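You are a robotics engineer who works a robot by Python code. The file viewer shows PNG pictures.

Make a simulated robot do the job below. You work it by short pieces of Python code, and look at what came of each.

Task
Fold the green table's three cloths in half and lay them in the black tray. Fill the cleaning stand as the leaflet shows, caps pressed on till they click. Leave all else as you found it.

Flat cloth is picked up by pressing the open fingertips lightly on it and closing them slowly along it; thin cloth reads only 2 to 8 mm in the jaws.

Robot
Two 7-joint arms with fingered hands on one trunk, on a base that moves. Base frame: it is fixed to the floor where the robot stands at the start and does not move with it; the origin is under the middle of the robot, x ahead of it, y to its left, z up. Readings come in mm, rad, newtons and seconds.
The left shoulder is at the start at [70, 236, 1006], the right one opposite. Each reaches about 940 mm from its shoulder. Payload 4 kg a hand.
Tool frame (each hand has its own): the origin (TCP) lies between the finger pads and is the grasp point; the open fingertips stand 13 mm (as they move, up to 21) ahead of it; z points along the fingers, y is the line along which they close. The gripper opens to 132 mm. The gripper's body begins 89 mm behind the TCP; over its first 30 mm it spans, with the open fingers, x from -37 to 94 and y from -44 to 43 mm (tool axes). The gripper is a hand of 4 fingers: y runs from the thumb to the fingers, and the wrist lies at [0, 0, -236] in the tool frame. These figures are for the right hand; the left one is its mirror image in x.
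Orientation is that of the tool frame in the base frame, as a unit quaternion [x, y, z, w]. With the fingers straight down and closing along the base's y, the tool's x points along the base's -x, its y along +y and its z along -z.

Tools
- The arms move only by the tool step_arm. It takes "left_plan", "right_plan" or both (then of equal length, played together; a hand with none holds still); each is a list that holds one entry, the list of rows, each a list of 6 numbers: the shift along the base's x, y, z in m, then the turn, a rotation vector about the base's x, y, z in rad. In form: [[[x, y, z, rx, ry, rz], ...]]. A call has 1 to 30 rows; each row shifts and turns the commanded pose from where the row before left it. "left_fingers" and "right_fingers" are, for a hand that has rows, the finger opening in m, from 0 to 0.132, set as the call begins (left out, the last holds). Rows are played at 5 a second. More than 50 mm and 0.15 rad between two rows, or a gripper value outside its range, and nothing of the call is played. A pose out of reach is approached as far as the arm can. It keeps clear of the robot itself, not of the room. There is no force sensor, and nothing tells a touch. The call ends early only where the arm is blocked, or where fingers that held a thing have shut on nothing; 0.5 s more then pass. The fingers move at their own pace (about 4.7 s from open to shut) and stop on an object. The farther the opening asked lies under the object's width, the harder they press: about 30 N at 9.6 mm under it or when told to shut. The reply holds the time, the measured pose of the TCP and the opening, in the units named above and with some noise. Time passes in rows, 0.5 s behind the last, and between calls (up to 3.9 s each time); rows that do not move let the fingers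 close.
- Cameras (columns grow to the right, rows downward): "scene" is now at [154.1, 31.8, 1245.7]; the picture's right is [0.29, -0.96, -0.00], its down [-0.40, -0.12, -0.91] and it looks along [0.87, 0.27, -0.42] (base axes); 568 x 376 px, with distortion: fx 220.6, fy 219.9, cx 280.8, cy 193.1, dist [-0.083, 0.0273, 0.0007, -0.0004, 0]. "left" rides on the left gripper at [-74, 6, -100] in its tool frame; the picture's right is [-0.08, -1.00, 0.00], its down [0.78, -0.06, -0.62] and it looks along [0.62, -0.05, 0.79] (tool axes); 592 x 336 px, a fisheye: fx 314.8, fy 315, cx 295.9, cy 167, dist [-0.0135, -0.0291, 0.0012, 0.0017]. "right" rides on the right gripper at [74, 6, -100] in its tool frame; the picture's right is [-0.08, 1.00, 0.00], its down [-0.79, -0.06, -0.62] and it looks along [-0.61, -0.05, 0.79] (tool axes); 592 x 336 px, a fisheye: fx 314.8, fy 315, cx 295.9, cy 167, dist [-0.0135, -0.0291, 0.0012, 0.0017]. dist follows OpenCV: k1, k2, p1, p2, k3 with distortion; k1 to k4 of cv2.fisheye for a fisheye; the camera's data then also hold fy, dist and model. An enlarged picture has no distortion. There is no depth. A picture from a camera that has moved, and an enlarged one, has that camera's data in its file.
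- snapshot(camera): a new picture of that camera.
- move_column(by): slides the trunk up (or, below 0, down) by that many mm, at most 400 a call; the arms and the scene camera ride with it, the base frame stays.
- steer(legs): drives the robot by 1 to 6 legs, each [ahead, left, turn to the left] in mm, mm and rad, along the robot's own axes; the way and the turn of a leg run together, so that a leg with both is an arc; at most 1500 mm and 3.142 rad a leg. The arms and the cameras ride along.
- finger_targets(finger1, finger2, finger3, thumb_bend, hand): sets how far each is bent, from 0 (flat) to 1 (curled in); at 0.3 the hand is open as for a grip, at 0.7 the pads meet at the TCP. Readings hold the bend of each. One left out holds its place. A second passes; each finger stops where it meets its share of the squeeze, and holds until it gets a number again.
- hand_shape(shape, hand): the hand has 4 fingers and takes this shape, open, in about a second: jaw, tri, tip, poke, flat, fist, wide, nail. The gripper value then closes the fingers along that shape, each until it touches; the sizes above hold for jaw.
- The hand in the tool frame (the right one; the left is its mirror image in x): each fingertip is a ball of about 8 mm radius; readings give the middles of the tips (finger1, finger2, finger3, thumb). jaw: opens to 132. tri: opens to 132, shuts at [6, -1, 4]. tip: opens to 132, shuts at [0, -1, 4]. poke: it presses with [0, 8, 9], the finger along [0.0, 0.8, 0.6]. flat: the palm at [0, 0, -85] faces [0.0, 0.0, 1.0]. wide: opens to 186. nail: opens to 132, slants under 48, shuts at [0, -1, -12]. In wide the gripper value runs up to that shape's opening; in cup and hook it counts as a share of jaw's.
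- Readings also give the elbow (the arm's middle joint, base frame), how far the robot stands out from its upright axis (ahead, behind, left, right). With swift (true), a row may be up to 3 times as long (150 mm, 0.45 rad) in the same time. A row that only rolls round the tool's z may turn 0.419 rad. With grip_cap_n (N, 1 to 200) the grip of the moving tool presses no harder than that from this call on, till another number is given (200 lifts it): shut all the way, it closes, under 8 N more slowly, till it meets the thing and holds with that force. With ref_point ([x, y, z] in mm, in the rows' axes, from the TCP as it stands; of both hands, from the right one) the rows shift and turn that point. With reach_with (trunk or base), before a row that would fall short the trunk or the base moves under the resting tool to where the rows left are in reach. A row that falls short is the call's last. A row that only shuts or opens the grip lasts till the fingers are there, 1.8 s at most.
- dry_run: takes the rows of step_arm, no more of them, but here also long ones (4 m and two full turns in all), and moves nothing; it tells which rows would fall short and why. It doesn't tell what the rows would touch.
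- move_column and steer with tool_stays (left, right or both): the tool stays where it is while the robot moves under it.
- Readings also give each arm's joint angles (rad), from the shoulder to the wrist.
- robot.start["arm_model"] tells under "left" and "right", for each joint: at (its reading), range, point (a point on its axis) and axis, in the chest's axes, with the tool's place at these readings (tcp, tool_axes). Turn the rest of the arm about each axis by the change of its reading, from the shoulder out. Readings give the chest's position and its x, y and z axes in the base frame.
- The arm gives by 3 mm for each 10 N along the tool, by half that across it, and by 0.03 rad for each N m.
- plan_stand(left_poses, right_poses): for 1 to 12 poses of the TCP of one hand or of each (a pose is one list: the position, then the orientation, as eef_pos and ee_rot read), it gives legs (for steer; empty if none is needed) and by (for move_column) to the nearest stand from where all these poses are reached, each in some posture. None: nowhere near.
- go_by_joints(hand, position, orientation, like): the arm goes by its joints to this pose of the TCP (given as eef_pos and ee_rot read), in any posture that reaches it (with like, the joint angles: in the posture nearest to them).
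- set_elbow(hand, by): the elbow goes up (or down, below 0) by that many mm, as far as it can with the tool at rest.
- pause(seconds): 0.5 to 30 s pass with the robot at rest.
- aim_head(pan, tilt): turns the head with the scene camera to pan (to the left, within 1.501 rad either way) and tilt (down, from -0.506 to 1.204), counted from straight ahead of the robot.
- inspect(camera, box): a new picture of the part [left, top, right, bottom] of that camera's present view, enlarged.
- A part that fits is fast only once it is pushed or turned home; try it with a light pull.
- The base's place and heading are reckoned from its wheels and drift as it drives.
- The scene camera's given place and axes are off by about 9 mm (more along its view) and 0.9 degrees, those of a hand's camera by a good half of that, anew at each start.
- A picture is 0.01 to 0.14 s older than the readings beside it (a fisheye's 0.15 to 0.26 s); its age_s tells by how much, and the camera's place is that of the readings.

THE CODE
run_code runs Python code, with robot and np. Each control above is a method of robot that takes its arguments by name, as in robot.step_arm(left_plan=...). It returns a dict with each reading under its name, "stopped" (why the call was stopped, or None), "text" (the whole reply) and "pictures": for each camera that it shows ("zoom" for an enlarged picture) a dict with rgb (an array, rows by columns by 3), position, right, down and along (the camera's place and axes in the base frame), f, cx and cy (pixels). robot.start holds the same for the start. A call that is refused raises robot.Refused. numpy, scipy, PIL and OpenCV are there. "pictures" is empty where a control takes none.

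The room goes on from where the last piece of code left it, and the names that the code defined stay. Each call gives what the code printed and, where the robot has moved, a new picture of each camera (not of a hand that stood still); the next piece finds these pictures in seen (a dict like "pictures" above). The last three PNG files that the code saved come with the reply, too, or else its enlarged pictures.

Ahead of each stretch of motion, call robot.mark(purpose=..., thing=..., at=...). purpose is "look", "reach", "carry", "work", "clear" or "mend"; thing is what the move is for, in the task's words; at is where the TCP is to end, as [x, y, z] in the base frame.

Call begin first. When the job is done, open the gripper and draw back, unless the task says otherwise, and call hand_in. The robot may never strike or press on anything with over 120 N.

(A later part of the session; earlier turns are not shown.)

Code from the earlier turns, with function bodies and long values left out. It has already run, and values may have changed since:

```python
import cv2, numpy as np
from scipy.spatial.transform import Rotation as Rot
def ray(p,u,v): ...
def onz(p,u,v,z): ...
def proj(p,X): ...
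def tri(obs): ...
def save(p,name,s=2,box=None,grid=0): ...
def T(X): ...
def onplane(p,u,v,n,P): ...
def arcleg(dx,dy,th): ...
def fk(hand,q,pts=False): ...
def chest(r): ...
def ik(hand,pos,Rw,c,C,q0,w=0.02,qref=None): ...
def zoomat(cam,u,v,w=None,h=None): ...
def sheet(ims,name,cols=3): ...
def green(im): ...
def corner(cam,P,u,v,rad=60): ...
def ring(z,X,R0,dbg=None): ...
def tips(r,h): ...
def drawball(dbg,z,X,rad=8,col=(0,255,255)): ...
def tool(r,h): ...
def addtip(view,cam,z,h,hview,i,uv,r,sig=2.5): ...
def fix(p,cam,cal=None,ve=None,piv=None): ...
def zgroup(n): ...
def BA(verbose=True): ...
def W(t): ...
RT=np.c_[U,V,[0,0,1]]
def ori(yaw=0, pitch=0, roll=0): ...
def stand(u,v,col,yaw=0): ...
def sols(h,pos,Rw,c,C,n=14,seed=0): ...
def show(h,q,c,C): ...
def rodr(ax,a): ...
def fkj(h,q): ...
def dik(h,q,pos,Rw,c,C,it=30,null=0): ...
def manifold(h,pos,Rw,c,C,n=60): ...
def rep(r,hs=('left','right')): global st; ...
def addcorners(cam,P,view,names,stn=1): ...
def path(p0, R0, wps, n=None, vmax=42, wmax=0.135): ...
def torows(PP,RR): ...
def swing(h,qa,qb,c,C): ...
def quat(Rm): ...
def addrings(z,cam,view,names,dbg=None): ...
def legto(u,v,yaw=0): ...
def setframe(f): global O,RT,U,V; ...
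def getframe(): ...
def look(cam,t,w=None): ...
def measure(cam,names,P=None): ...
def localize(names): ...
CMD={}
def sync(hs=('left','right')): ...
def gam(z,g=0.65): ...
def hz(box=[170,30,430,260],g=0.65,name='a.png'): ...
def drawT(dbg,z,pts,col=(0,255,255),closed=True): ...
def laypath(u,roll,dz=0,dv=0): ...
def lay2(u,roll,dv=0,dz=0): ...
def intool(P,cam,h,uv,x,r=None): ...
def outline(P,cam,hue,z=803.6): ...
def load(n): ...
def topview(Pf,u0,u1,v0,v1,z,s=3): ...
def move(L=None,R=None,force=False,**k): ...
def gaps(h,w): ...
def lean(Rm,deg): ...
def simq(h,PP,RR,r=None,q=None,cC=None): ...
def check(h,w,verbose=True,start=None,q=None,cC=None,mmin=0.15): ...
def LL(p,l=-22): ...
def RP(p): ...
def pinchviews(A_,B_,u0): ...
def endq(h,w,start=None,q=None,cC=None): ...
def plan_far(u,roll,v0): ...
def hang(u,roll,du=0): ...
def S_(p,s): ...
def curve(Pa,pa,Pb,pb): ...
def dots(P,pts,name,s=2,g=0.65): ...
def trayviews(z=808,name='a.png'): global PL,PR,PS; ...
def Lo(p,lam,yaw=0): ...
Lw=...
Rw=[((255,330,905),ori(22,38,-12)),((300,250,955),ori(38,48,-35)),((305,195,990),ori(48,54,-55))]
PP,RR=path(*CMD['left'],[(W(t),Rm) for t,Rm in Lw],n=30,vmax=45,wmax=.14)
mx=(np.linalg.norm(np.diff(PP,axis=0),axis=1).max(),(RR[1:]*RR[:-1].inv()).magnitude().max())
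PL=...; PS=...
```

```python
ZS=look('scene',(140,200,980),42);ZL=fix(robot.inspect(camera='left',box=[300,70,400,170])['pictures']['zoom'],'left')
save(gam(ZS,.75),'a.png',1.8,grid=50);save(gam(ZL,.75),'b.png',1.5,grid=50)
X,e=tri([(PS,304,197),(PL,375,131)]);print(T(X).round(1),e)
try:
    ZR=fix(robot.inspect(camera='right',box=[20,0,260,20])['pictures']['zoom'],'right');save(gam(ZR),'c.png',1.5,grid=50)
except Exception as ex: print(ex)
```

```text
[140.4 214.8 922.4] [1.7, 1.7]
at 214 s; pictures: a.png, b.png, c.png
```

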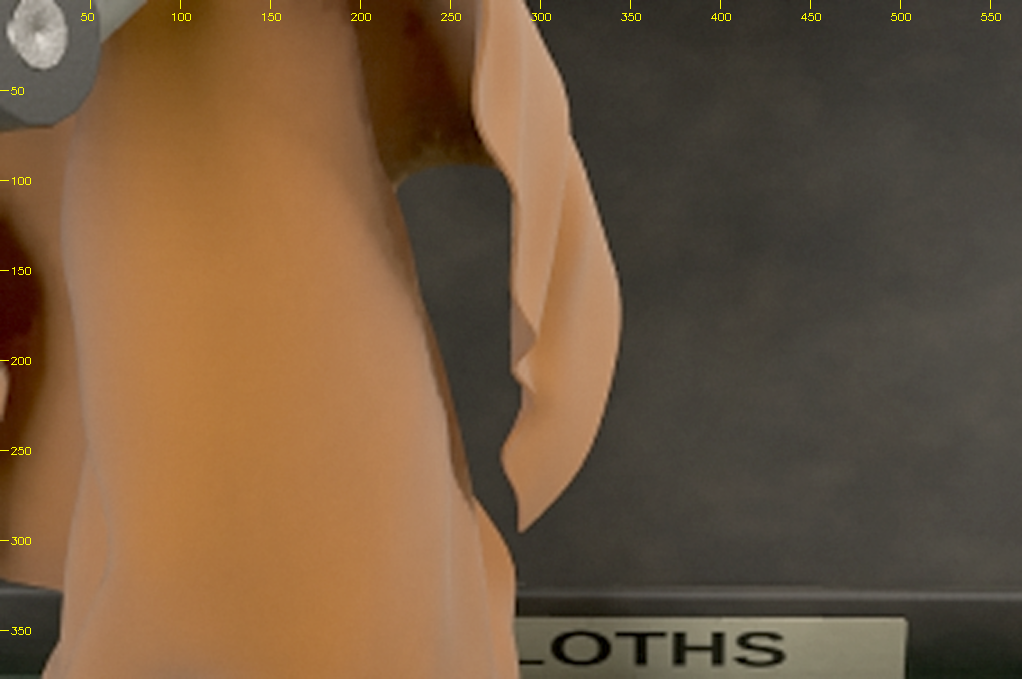

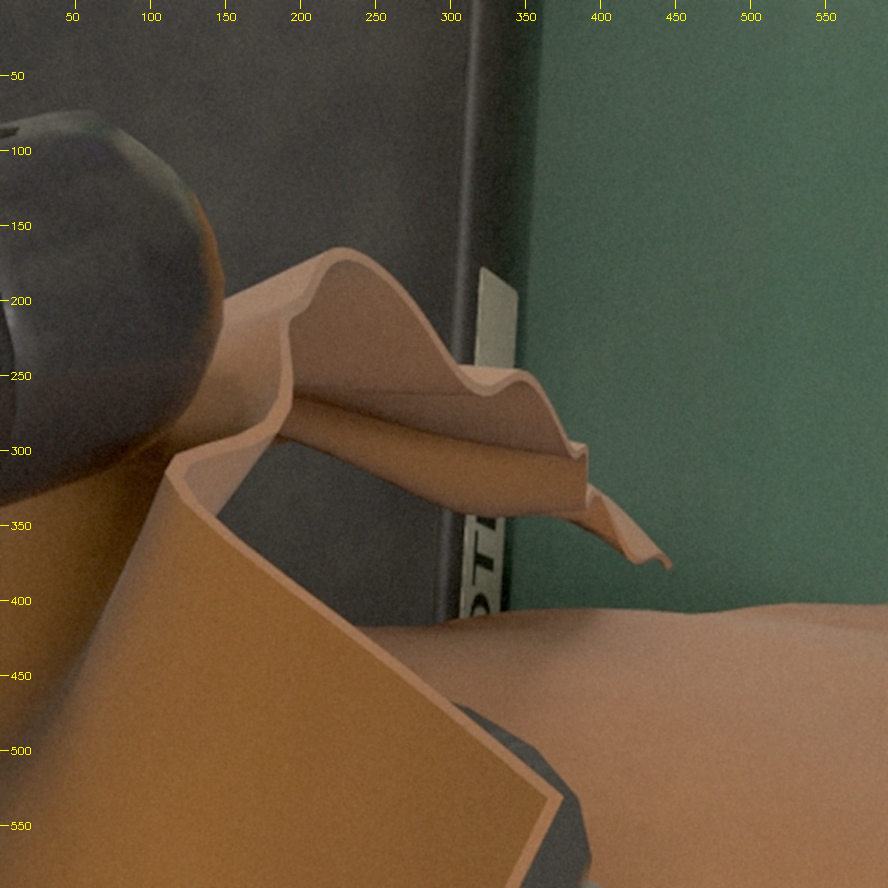

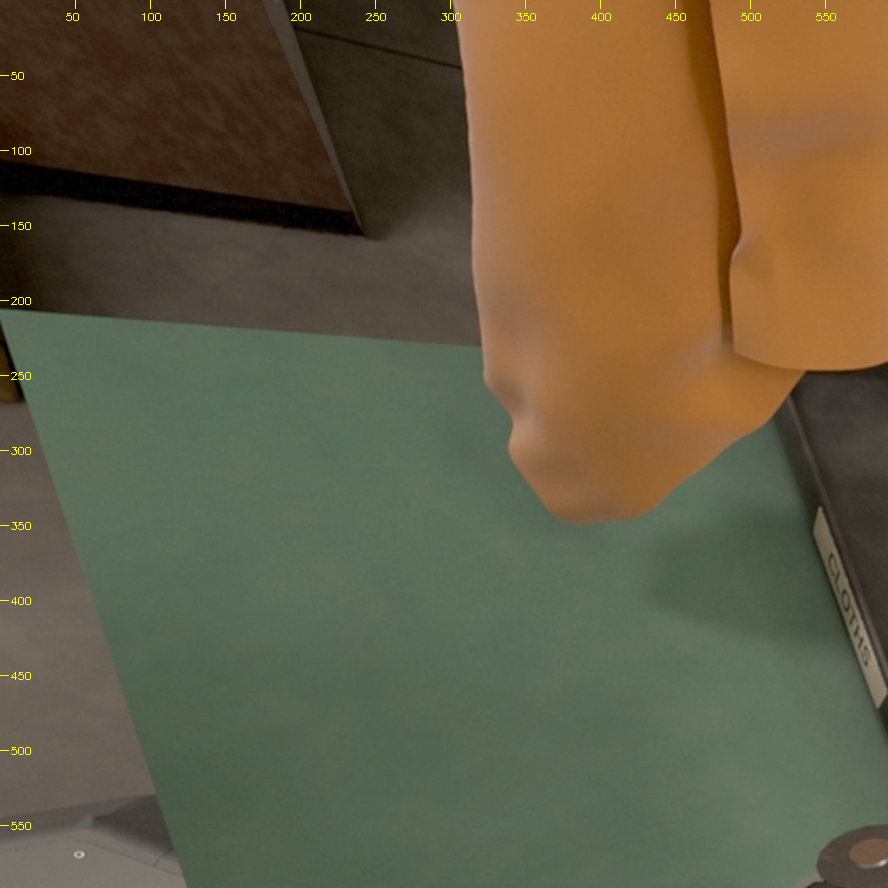

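```python
X,e=tri([(ZS,289,295),(ZL,447,378),(ZR,489,234)]);print('corner',T(X).round(1),e)
print('front edge');curve(ZR,[(487,190),(493,160),(487,110),(480,60),(474,5)],ZS,[(289,295),(287,272),(279,254),(290,235),(289,215),(285,205),(296,187),(285,165),(284,105),(265,70),(263,30)])
print('bottom edge');curve(ZR,[(520,243),(555,246),(590,242)],ZS,[(289,295),(318,265),(335,230),(345,170),(335,125),(316,75)])
print('lobe right');curve(ZR,[(430,343),(470,315),(510,282)],PS,[(280,310),(292,285),(303,268),(304,245),(302,205)])
for yaw,p in [(25,65),(30,70),(20,60)]:
    Rg=ori(yaw,p,-90);zt=RT.T@Rg[:,2];g=np.array([146,230,948.]);print(yaw,p,end=' ')
    check('right',[((225,150,985),ori(36,60,-75)),(g-55*zt,Rg),(g,Rg)])
```

```text
corner [137.2 206.3 933.5] [1.5, 1.2, 0.5]
front edge
[137.2 203.8 952. ] [0.1, 0.1]
[139.5 204.4 964.5] [0.1, 0.1]
[138.9 201.6 978.6] [0.0, 0.0]
[141.3 197.8 991.9] [0.0, 0.0]
[ 139.4  196.3 1001.8] [0.0, 0.0]
bottom edge
[148.2 215.1 941.1] [0.0, 0.0]
[152.  229.3 944.5] [0.0, 0.0]
[151.6 245.8 947.5] [0.0, 0.0]
lobe right
[140.8 176.7 873.3] [0.0, 0.0]
[141.2 197.2 893.1] [0.1, 0.1]
[139.9 216.1 911.9] [1.1, 1.1]
25 65 right OK shelf gap 163, wall gap 356, err 0.0, margin 0.22 (j2) end [-0.05 -0.18 -0.27  1.67 -0.09 -0.56  1.37] marg 0.22 elbow [ 337. -310. 1044.] j5 [ 262.  -38. 1039.]
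30 70 right OK shelf gap 163, wall gap 356, err 0.0, margin 0.22 (j2) end [-0.06 -0.18 -0.17  1.63 -0.29 -0.44  1.4 ] marg 0.23 elbow [ 341. -309. 1043.] j5 [ 291.  -33. 1022.]
20 60 right OK shelf gap 163, wall gap 356, err 0.1, margin 0.22 (j2) end [-0.02 -0.17 -0.38  1.68  0.15 -0.66  1.36] marg 0.23 elbow [ 338. -300. 1044.] j5 [ 233.  -38. 1056.]
at 214 s; pictures: none, as the robot has not moved
```

```python
Rg=ori(28,66,-90);zt=RT.T@Rg[:,2];yt=RT.T@Rg[:,1]
robot.mark(purpose='mend',thing='orange cloth',at=list(W((151,222,966))))
r=move(R=[((240,178,978),ori(38,60,-73)),((183,186,967),Rg)],rf=34,post=1)
ZS=look('scene',(140,200,980),50);ZL=fix(robot.inspect(camera='left',box=[300,50,440,190])['pictures']['zoom'],'left');ZR=fix(robot.inspect(camera='right',box=[170,0,390,220])['pictures']['zoom'],'right')
pts=[np.array(p)-26.5*yt+4*zt for p in [(161,196,966),(150,205,966),(151,222,966)]]+[np.array((151,222,966))+5*zt]
dots(ZS,pts,'a.png',1.7,.75);dots(ZL,pts,'b.png',1.5,.75);dots(ZR,pts,'c.png',1.5,.75);
```

```text
t 216.7 stopped None base [ 169.9 -389.3] 0.5 chest z 1385.5
  right [182.5 186.7 966.5] z [-0.427  0.808 -0.406] y [ 0.884  0.467 -0.001] w 33.8 bend [0.6, 0.6, 0.6, 0.6] q [-0.19 -0.14 -0.16  1.88 -0.3  -0.6   1.44] elbow [ 352. -357. 1043.]
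   off cmd right [-0.5  0.7 -0.5] rot [ 0.01  0.09 -0.16] [[22.5, 24.3, 5.0], [0.6, 25.9, 5.4], [-23.3, 25.2, 4.5], [1.0, -26.0, 2.5]]
at 217 s; pictures: scene, right, a.png, b.png, c.png
```

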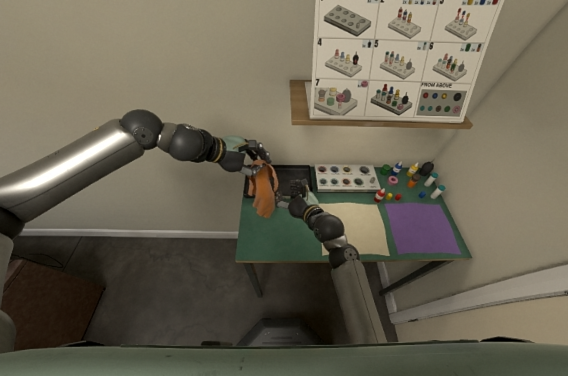

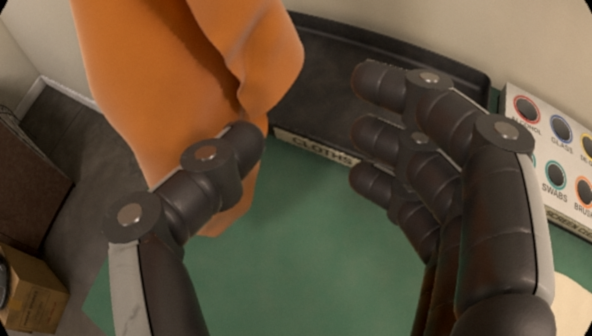

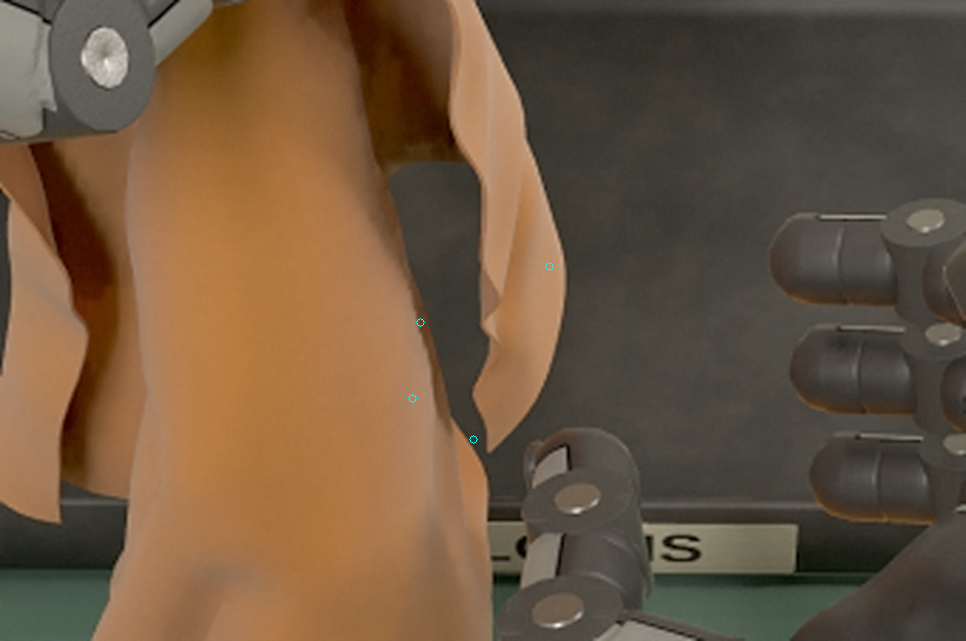

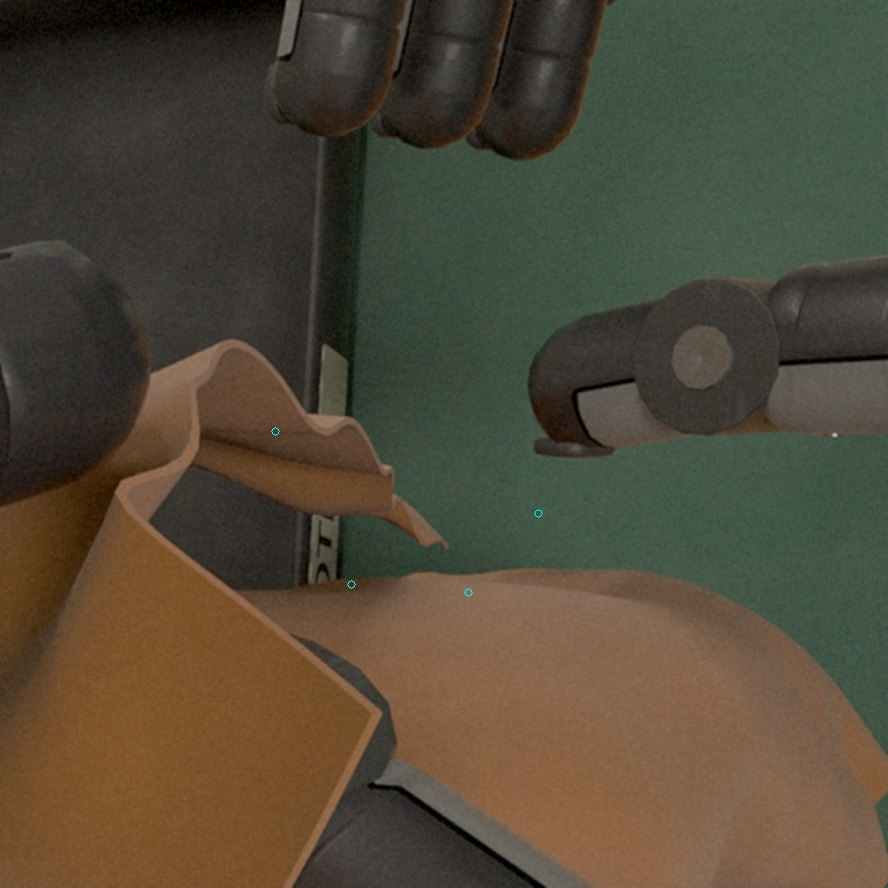

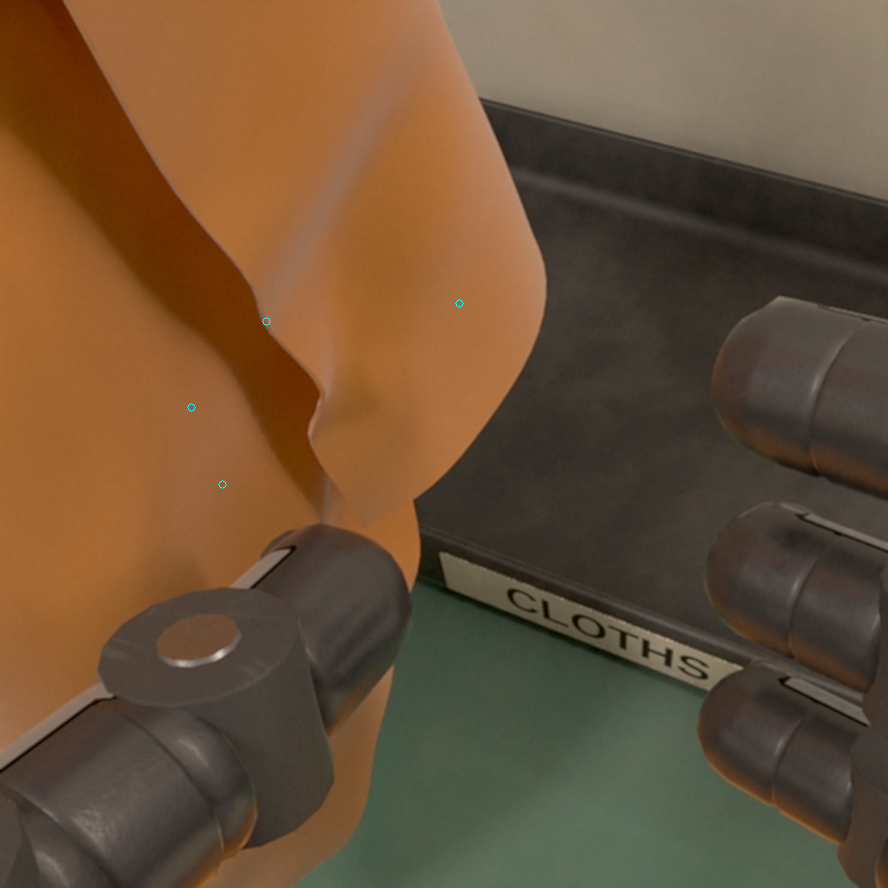

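```python
r=move(R=[((160,194,966),Rg),((149,203,966),Rg),((149,222,965),Rg)],n=6,post=1)
ZS=look('scene',(140,200,980),50);ZL=fix(robot.inspect(camera='left',box=[300,50,440,190])['pictures']['zoom'],'left');ZR=fix(robot.inspect(camera='right',box=[170,0,390,220])['pictures']['zoom'],'right')
sheet([gam(ZL,.75),gam(ZR,.75)],'a.png',2);save(gam(ZS,.75),'b.png',1.5)
```

```text
t 219.2 stopped None base [ 169.9 -389.3] 0.5 chest z 1385.5
  right [148.8 222.6 964. ] z [-0.427  0.808 -0.406] y [ 0.884  0.467 -0.001] w 33.8 bend [0.6, 0.6, 0.6, 0.6] q [-0.07 -0.14 -0.25  1.74 -0.19 -0.58  1.43] elbow [ 349. -316. 1042.]
   off cmd right [-0.2  0.6 -1. ] rot [ 0.01  0.09 -0.16] [[22.5, 24.3, 5.0], [0.6, 25.9, 5.4], [-23.3, 25.2, 4.5], [1.0, -26.0, 2.5]]
at 219 s; pictures: scene, right, a.png, b.png
```

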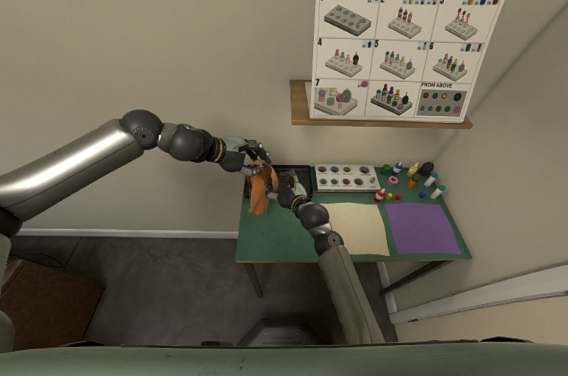

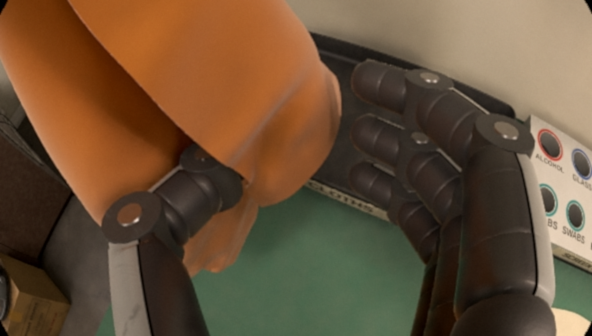

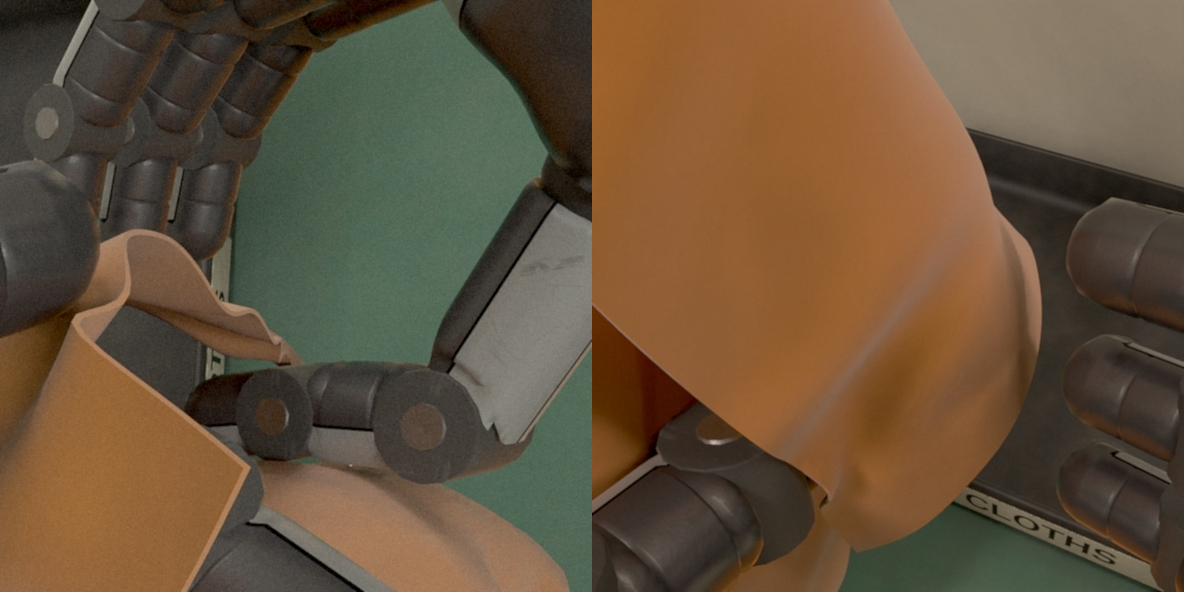

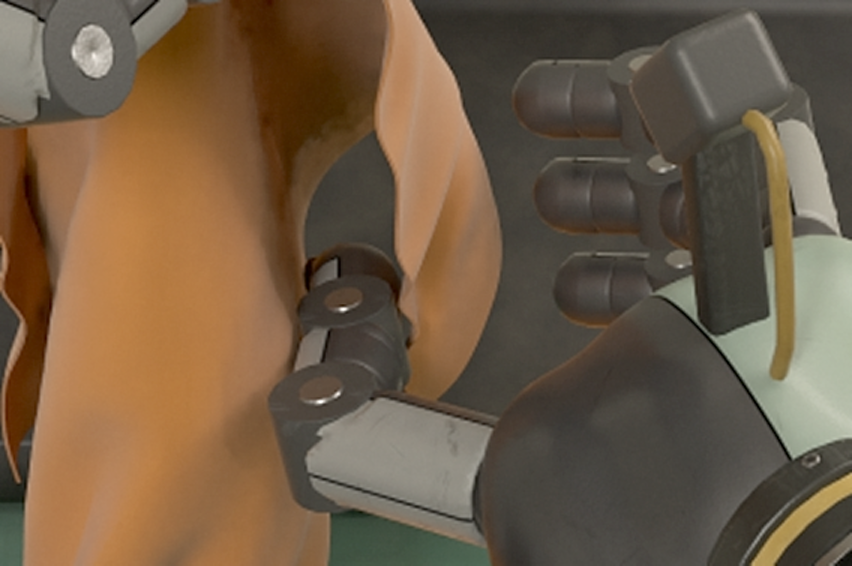

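```python
r=move(R=[((149,221,966),Rg)],n=1,post=4,rf=0,cap=6)
ZS=look('scene',(140,200,980),50);ZL=fix(robot.inspect(camera='left',box=[300,50,440,190])['pictures']['zoom'],'left');ZR=fix(robot.inspect(camera='right',box=[170,20,390,240])['pictures']['zoom'],'right')
sheet([gam(ZL,.75),gam(ZR,.75)],'a.png',2);save(gam(ZS,.75),'b.png',1.5)
```

```text
t 220.9 stopped None base [ 169.9 -389.3] 0.5 chest z 1385.5
  right [149.1 221.6 965.1] z [-0.427  0.808 -0.406] y [ 0.884  0.467 -0.001] w 2.7 bend [0.7, 0.7, 0.7, 0.68] q [-0.07 -0.14 -0.25  1.75 -0.19 -0.59  1.43] elbow [ 349. -317. 1042.]
   off cmd right [ 0.1  0.6 -0.9] rot [ 0.01  0.09 -0.16] [[22.0, 8.2, 5.8], [0.1, 8.2, 5.7], [-23.0, 7.3, 6.0], [0.6, -13.1, 3.8]]
at 222 s; pictures: scene, right, a.png, b.png
```

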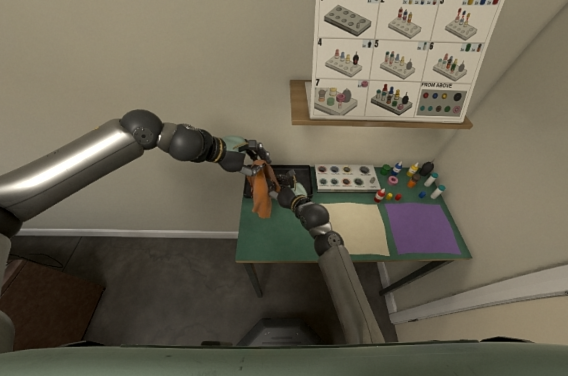

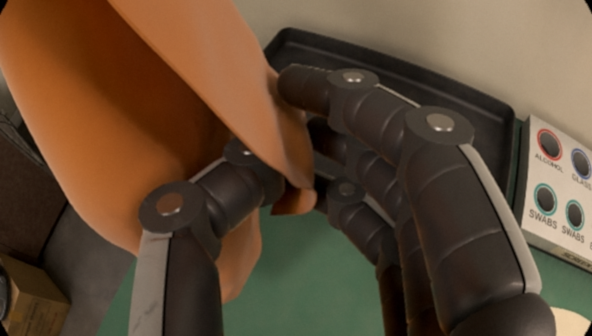

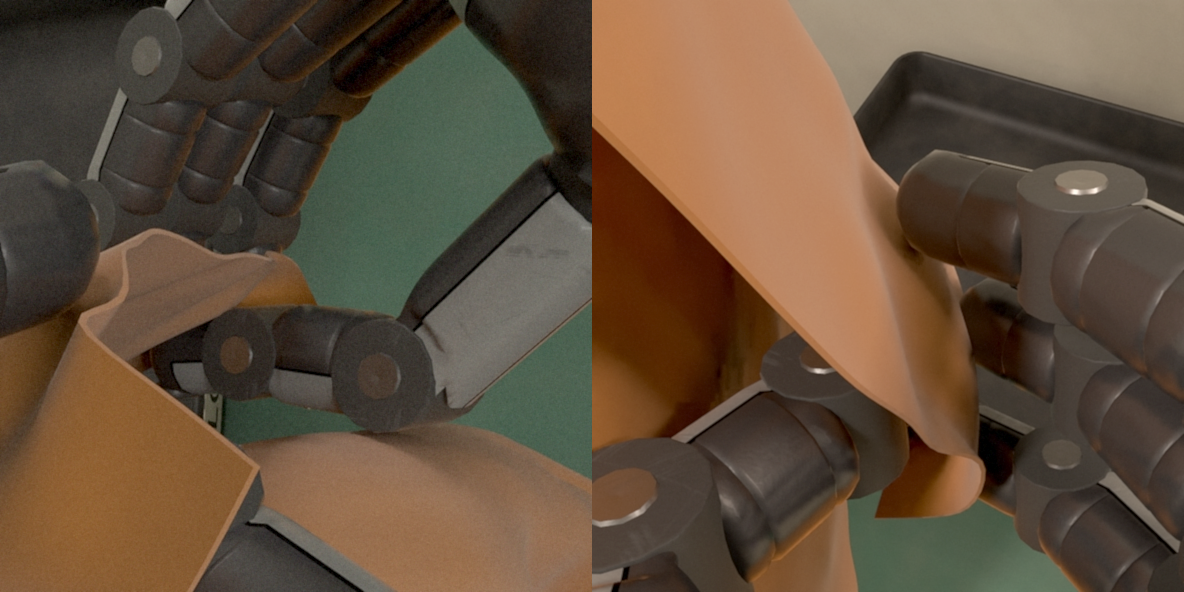

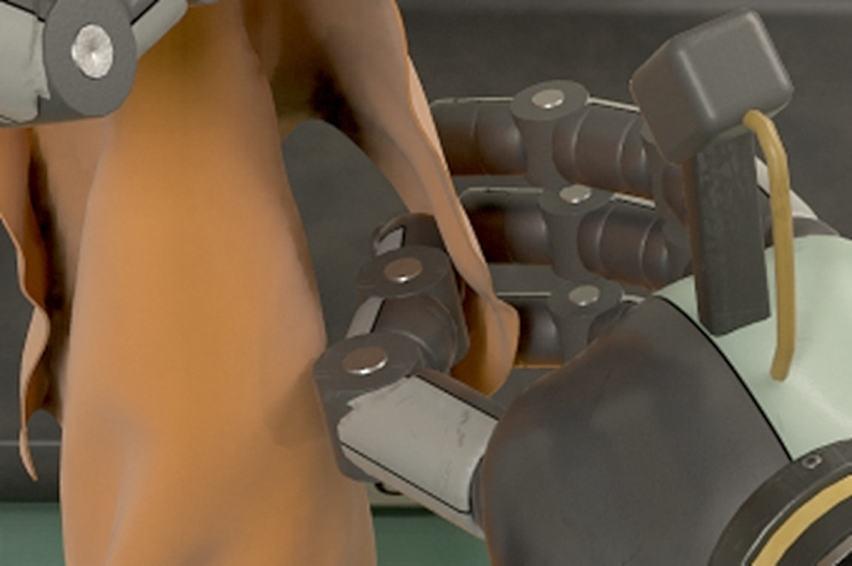

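```python
Rw=[((200,232,1000),ori(18,64,-55)),((228,246,1045),ori(8,64,-20)),((235,272,1064),ori(3,66,0))]
Lw=[((97,213,1093),Lo(34,37)),((88,240,1079),Lo(37,36)),((82,270,1066),Lo(40,35))]
if check('left',Lw) and check('right',Rw):
    robot.mark(purpose='carry',thing='orange cloth',at=list(W(Rw[-1][0])))
    r=move(L=Lw,R=Rw,vmax=22,wmax=.11,pre=2,post=2)
    PS=look('scene',(150,280,950),125);save(gam(PS),'a.png',1.8,grid=50)
    PR=fix(robot.inspect(camera='right',box=[20,0,320,200])['pictures']['zoom'],'right');PL=fix(robot.inspect(camera='left',box=[230,20,530,320])['pictures']['zoom'],'left')
    save(gam(PR),'b.png',1.5,grid=50);save(gam(PL),'c.png',1.5,grid=50)
```

```text
left OK shelf gap 217, wall gap 878, err 0.0, margin 0.57 (j4) end [ 1.04  0.81 -1.2   1.72 -0.67 -0.23  1.89] marg 0.80 elbow [-298.  -95. 1263.] j5 [-111.  116. 1259.]
right OK shelf gap 134, wall gap 417, err 0.1, margin 0.26 (j2) end [ 0.31  0.23 -0.8   1.84  0.72 -0.91  0.08] marg 0.63 elbow [ 461. -195. 1065.] j5 [ 255.  -12. 1123.]
t 226.4 stopped None base [ 169.9 -389.3] 0.5 chest z 1385.4
  left [  81.7  269.6 1065.9] z [ 0.571  0.529 -0.628] y [-0.002  0.766  0.643] w 0.0 bend [0.74, 0.68, 0.74, 0.7] q [ 1.02  0.82 -1.18  1.74 -0.68 -0.25  1.9 ] elbow [-299.  -99. 1262.]
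  right [ 235.1  273.9 1063.7] z [-0.049  0.912 -0.407] y [-0.023  0.406  0.913] w 0.0 bend [0.74, 0.7, 0.74, 0.7] q [ 0.3   0.23 -0.8   1.85  0.72 -0.91  0.07] elbow [ 461. -197. 1065.]
   off cmd left [-0.3 -0.4 -0.1] rot [0.04 0.04 0.21] [[-23.5, -2.4, 4.2], [0.2, 9.3, 8.2], [23.2, -1.9, 3.7], [0.1, -6.1, 3.6]]
   off cmd right [ 0.1  1.9 -0.3] rot [-0.01 -0.09  0.09] [[23.3, -1.9, 4.1], [0.3, 6.7, 7.7], [-22.9, -3.8, 4.0], [0.8, -8.2, 3.7]]
at 227 s; pictures: scene, right, left, a.png, b.png, c.png
```

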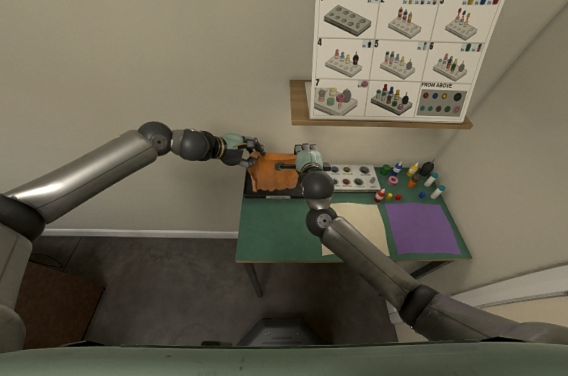

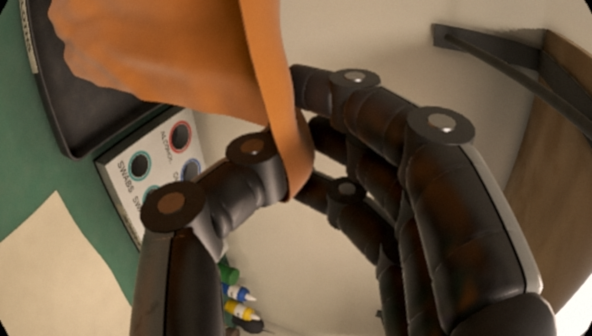

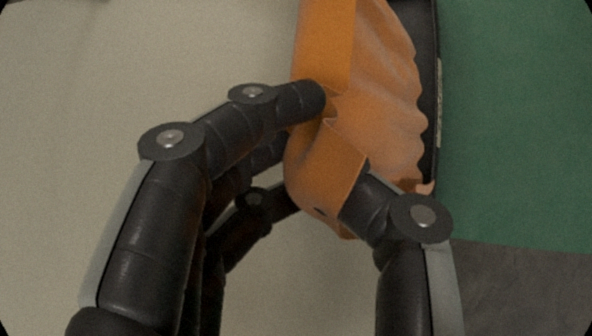

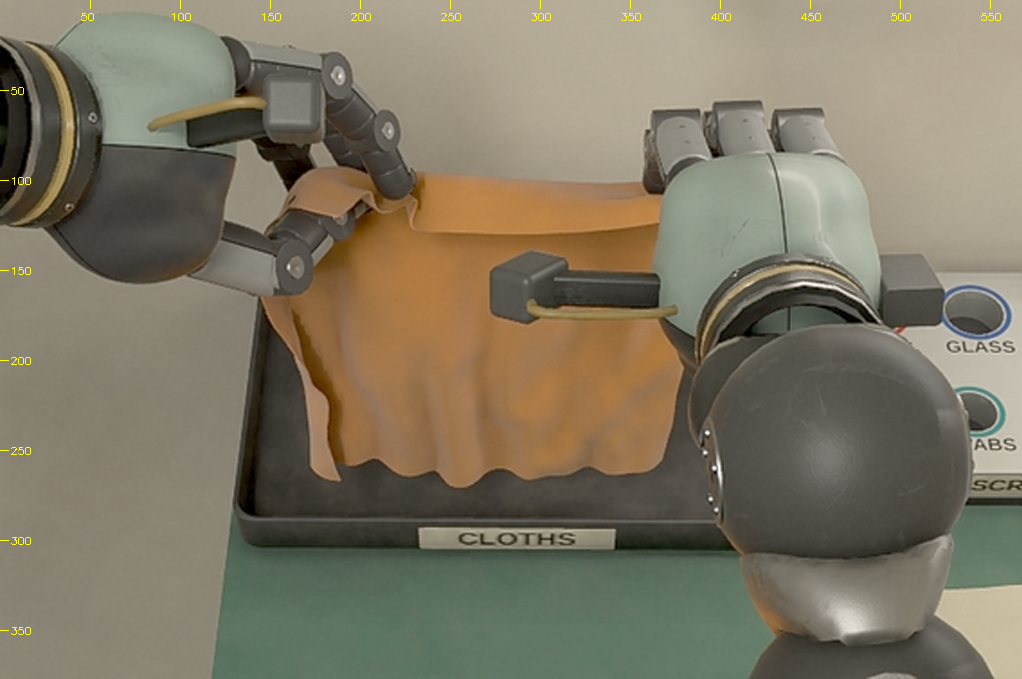

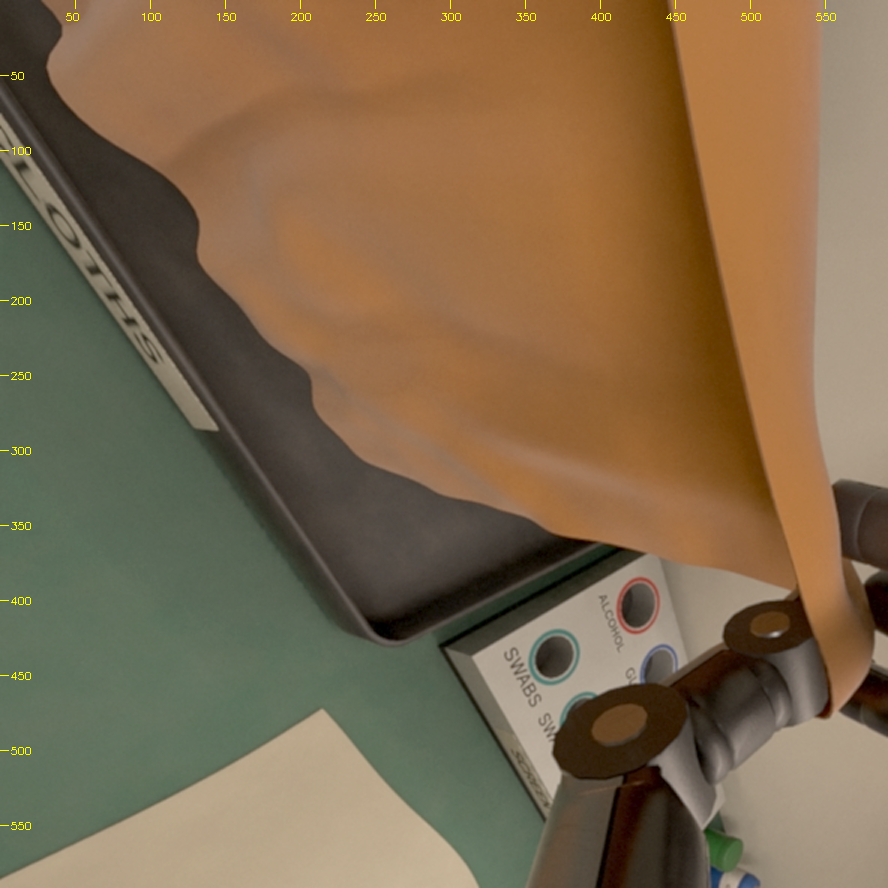

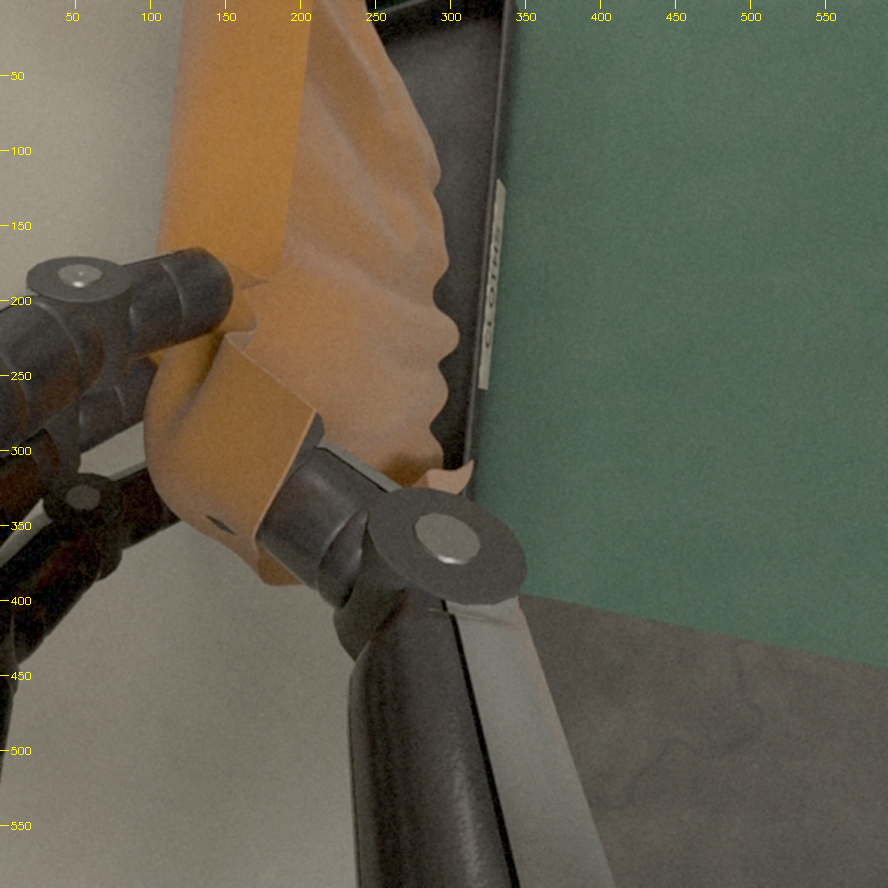

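```python
X,e=tri([(PS,189,267),(PL,315,306)]);print('left corner',T(X).round(1),e)
X,e=tri([(PS,255,270),(PL,305,223),(PR,32,45)]);print('mid lobe',T(X).round(1),e)
edge=[(189,258),(205,254),(225,264),(240,262),(255,270),(275,260),(305,266),(327,259),(350,262),(366,258),(370,245),(378,205)]
print('R');curve(PR,[(60,85),(110,115),(132,150),(132,172),(165,210),(205,250),(210,273),(243,306),(295,329),(370,355)],PS,edge)
print('L');curve(PL,[(287,287),(297,268),(291,243),(289,197),(298,178),(292,120),(270,70),(245,10)],PS,edge)
```

```text
left corner [ 66.1 254.7 880.9] [0.0, 0.0]
mid lobe [120.6 271.4 853.8] [1.2, 0.6, 0.7]
R
[132.9 266.1 869.7] [0.1, 0.1]
[138.1 281.6 853.9] [0.0, 0.0]
[149.1 284.2 848.5] [0.2, 0.2]
[157.  276.8 855.8] [0.1, 0.1]
[171.4 285.  844.1] [0.2, 0.2]
[189.8 293.3 840.5] [0.0, 0.0]
[199.9 287.2 846.4] [0.0, 0.0]
[221.1 299.  834.1] [0.1, 0.1]
[226.2 287.6 898. ] [0.3, 0.3]
[228.9 277.  950.4] [8.5, 8.5]
L
[ 76.  274.4 872.6] [0.2, 0.2]
[ 89.  269.7 871. ] [0.0, 0.0]
[106.3 279.3 854.8] [0.1, 0.1]
[138.8 284.5 850.7] [0.2, 0.2]
[149.7 277.4 857.8] [0.3, 0.3]
[193.1 287.8 847.3] [0.1, 0.1]
[227.  302.8 857.1] [0.2, 0.2]
[230.3 293.5 923.2] [3.7, 3.7]
at 227 s; pictures: none, as the robot has not moved
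```

```python
Rw=[((230,335,1054),ori(2,68,0)),((224,394,1042),ori(1,69,0))]
Lw=[((78,343,1040),Lo(41,35)),((74,410,1016),Lo(42,35))]
if check('left',Lw) and check('right',Rw):
    robot.mark(purpose='carry',thing='orange cloth',at=list(W(Rw[-1][0])))
    r=move(L=Lw,R=Rw,vmax=18,post=2)
    PS=look('scene',(150,400,900),105);save(gam(PS),'a.png',1.8,grid=50)
    PR=fix(robot.inspect(camera='right',box=[0,0,280,200])['pictures']['zoom'],'right');PL=fix(robot.inspect(camera='left',box=[260,0,500,240])['pictures']['zoom'],'left')
    save(gam(PR),'b.png',1.5,grid=50);save(gam(PL),'c.png',1.5,grid=50)
```

```text
left OK shelf gap 214, wall gap 878, err 0.0, margin 0.79 (j5) end [ 1.14  0.47 -1.26  0.96 -0.61  0.07  1.6 ] marg 0.86 elbow [-196.  -26. 1259.] j5 [-102.  235. 1210.]
right OK shelf gap 82, wall gap 418, err 0.0, margin 0.47 (j2) end [ 0.51  0.06 -0.69  1.34  0.48 -0.68  0.28] marg 0.47 elbow [ 407. -129. 1095.] j5 [ 243.  100. 1104.]
t 229.8 stopped None base [ 169.9 -389.4] 0.5 chest z 1385.2
  left [  73.8  410.  1016.7] z [ 0.571  0.548 -0.612] y [-0.     0.745  0.667] w 0.0 bend [0.74, 0.68, 0.74, 0.7] q [ 1.13  0.48 -1.24  0.99 -0.62  0.05  1.6 ] elbow [-200.  -30. 1258.]
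  right [ 223.5  395.8 1041.6] z [-0.013  0.934 -0.356] y [-0.01   0.356  0.934] w 0.0 bend [0.74, 0.7, 0.74, 0.7] q [ 0.51  0.07 -0.7   1.35  0.5  -0.69  0.26] elbow [ 409. -130. 1094.]
   off cmd left [-0.2  0.   0.7] rot [-0.16  0.13  0.14] [[-23.5, -2.4, 4.2], [0.2, 9.3, 8.2], [23.2, -1.9, 3.7], [0.1, -6.1, 3.6]]
   off cmd right [-0.5  1.8 -0.4] rot [ 0.12 -0.28 -0.09] [[23.1, -1.7, 4.1], [0.3, 6.7, 7.7], [-22.9, -3.8, 4.0], [0.8, -8.2, 3.7]]
at 231 s; pictures: scene, right, left, a.png, b.png, c.png
```

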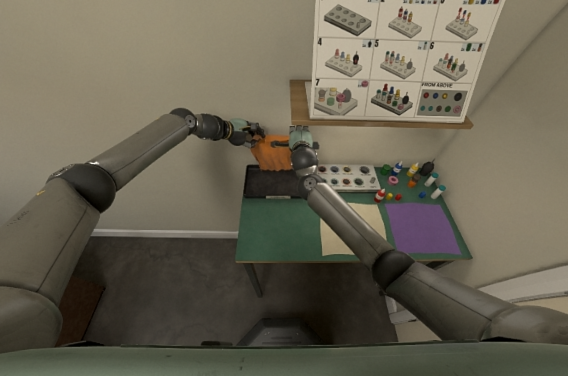

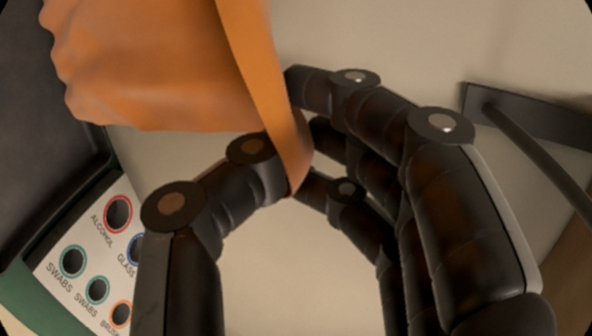

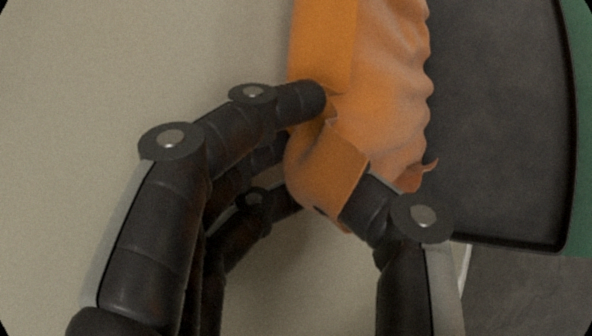

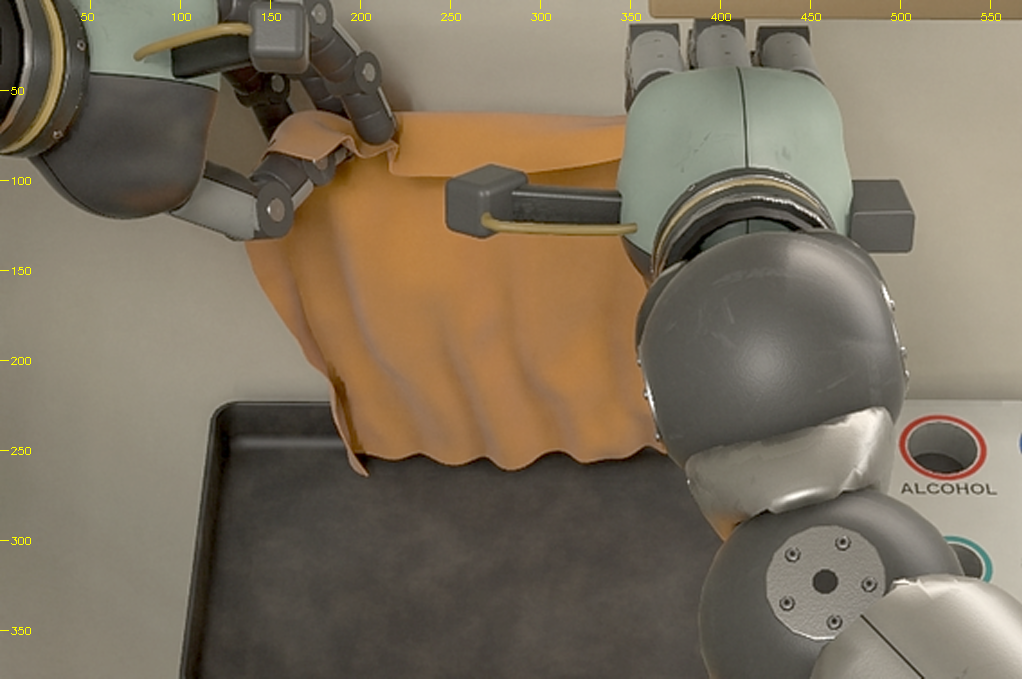

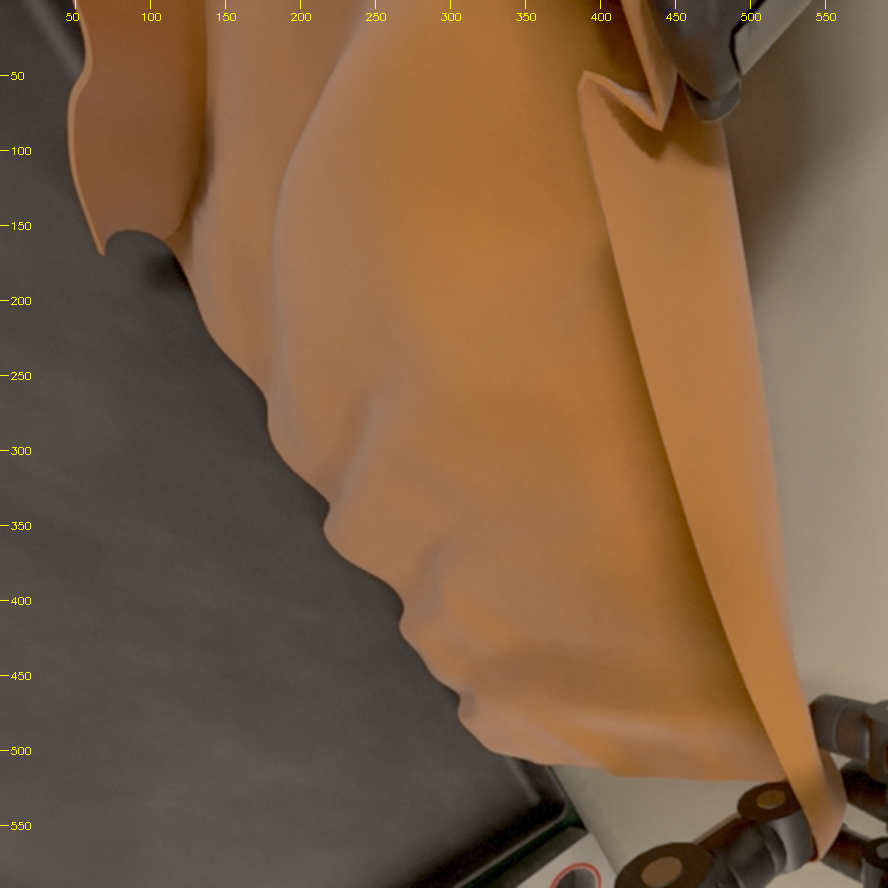

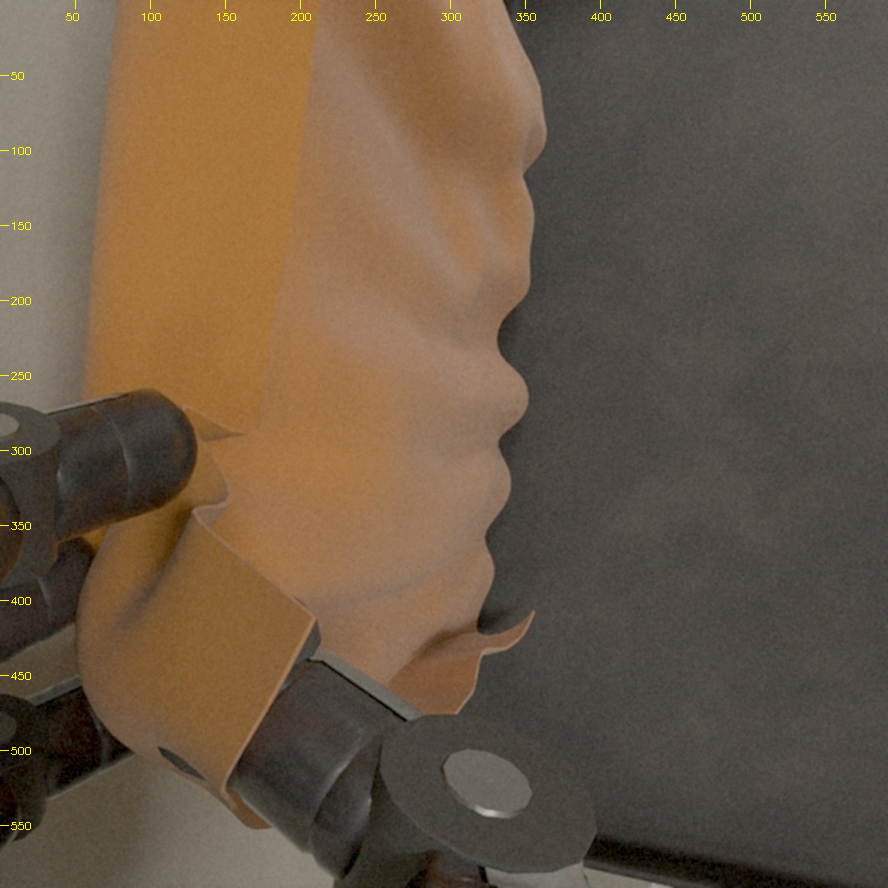

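```python
for nm,obs in dict(corner=[(PS,204,264),(PL,356,407),(PR,69,169)],val=[(PS,196,251),(PL,318,420),(PR,112,160)],lobe=[(PS,284,261),(PL,351,264),(PR,215,352)],lobe2=[(PS,252,259),(PL,340,322),(PR,179,290)],lobe3=[(PL,363,90),(PR,306,478)]).items():
    X,e=tri(obs);print(nm,T(X).round(1),e)
edge=[(204,264),(196,251),(210,255),(230,251),(252,259),(268,253),(284,261),(308,250),(330,257),(345,254),(360,248),(370,251)]
print('R');curve(PR,[(140,225),(178,270),(220,335),(268,400),(266,420),(290,450)],PS,edge)
```

```text
corner [ 78.9 404.4 814.8] [0.2, 1.4, 1.5]
val [ 71.  422.2 811.8] [0.6, 1.5, 2.0]
lobe [145.5 412.1 811.9] [1.4, 1.3, 2.4]
lobe2 [118.  414.8 811.5] [1.7, 1.3, 2.7]
lobe3 [222.8 410.6 824. ] [0.8, 0.8]
R
[ 92.4 417.9 813.4] [0.1, 0.1]
[106.1 425.7 803.4] [0.2, 0.2]
[134.7 426.  802.3] [0.0, 0.0]
[172.  429.3 801.8] [0.2, 0.2]
[182.5 416.1 811.9] [0.1, 0.1]
[203.4 415.4 818.5] [0.1, 0.1]
at 231 s; pictures: none, as the robot has not moved
```

```python
Rw=[((230,390,1024),ori(1,68,0)),((236,368,1008),ori(1,66,0)),((240,340,985),ori(2,62,0)),((242,305,945),ori(2,54,0)),((242,279,906),ori(2,46,0))]
Lw=[((82,400,1004),Lo(42,35)),((88,375,990),Lo(41,35)),((91,344,967),Lo(39,35)),((92,306,927),Lo(36,35)),((92,278,888),Lo(33,35))]
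if check('left',Lw) and check('right',Rw):
    robot.mark(purpose='work',thing='orange cloth',at=list(W(Rw[-1][0])))
    r=move(L=Lw,R=Rw,vmax=16,wmax=.06,post=1)
    trayviews(808);hz([100,0,460,336],g=.75,name='b.png')
```

```text
left OK shelf gap 222, wall gap 878, err 0.1, margin 0.85 (j5) end [ 0.86  0.59 -1.27  1.27 -0.52 -0.08  1.67] marg 0.95 elbow [-235.  -86. 1194.] j5 [ -93.  140. 1102.]
right OK shelf gap 83, wall gap 445, err 0.1, margin 0.47 (j2) end [ 0.28  0.11 -0.63  1.5   0.36 -0.97  0.29] marg 0.52 elbow [ 427. -199. 1059.] j5 [ 269.   35. 1056.]
t 233.9 stopped None base [ 169.9 -389.3] 0.5 chest z 1385.4
  left [ 91.6 277.8 888.4] z [ 0.575  0.441 -0.69 ] y [0.005 0.841 0.541] w 0.0 bend [0.74, 0.68, 0.74, 0.7] q [ 0.88  0.6  -1.3   1.29 -0.51 -0.08  1.68] elbow [-237.  -86. 1199.]
  right [242.4 279.5 905. ] z [-0.023  0.717 -0.697] y [-0.026  0.696  0.717] w 0.0 bend [0.74, 0.69, 0.74, 0.7] q [ 0.28  0.12 -0.63  1.51  0.36 -0.98  0.29] elbow [ 428. -201. 1059.]
   off cmd left [-0.4 -0.2  0.4] rot [-0.24  0.08 -0.26] [[-23.5, -2.4, 4.2], [0.2, 9.3, 8.2], [23.2, -1.9, 3.7], [0.1, -6.1, 3.6]]
   off cmd right [ 0.4  0.5 -1. ] rot [-0.15 -0.17 -0.  ] [[22.7, -1.4, 4.2], [0.3, 6.7, 7.7], [-22.9, -3.8, 4.0], [0.8, -8.2, 3.7]]
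at 234 s; pictures: scene, right, left, a.png, b.png
```

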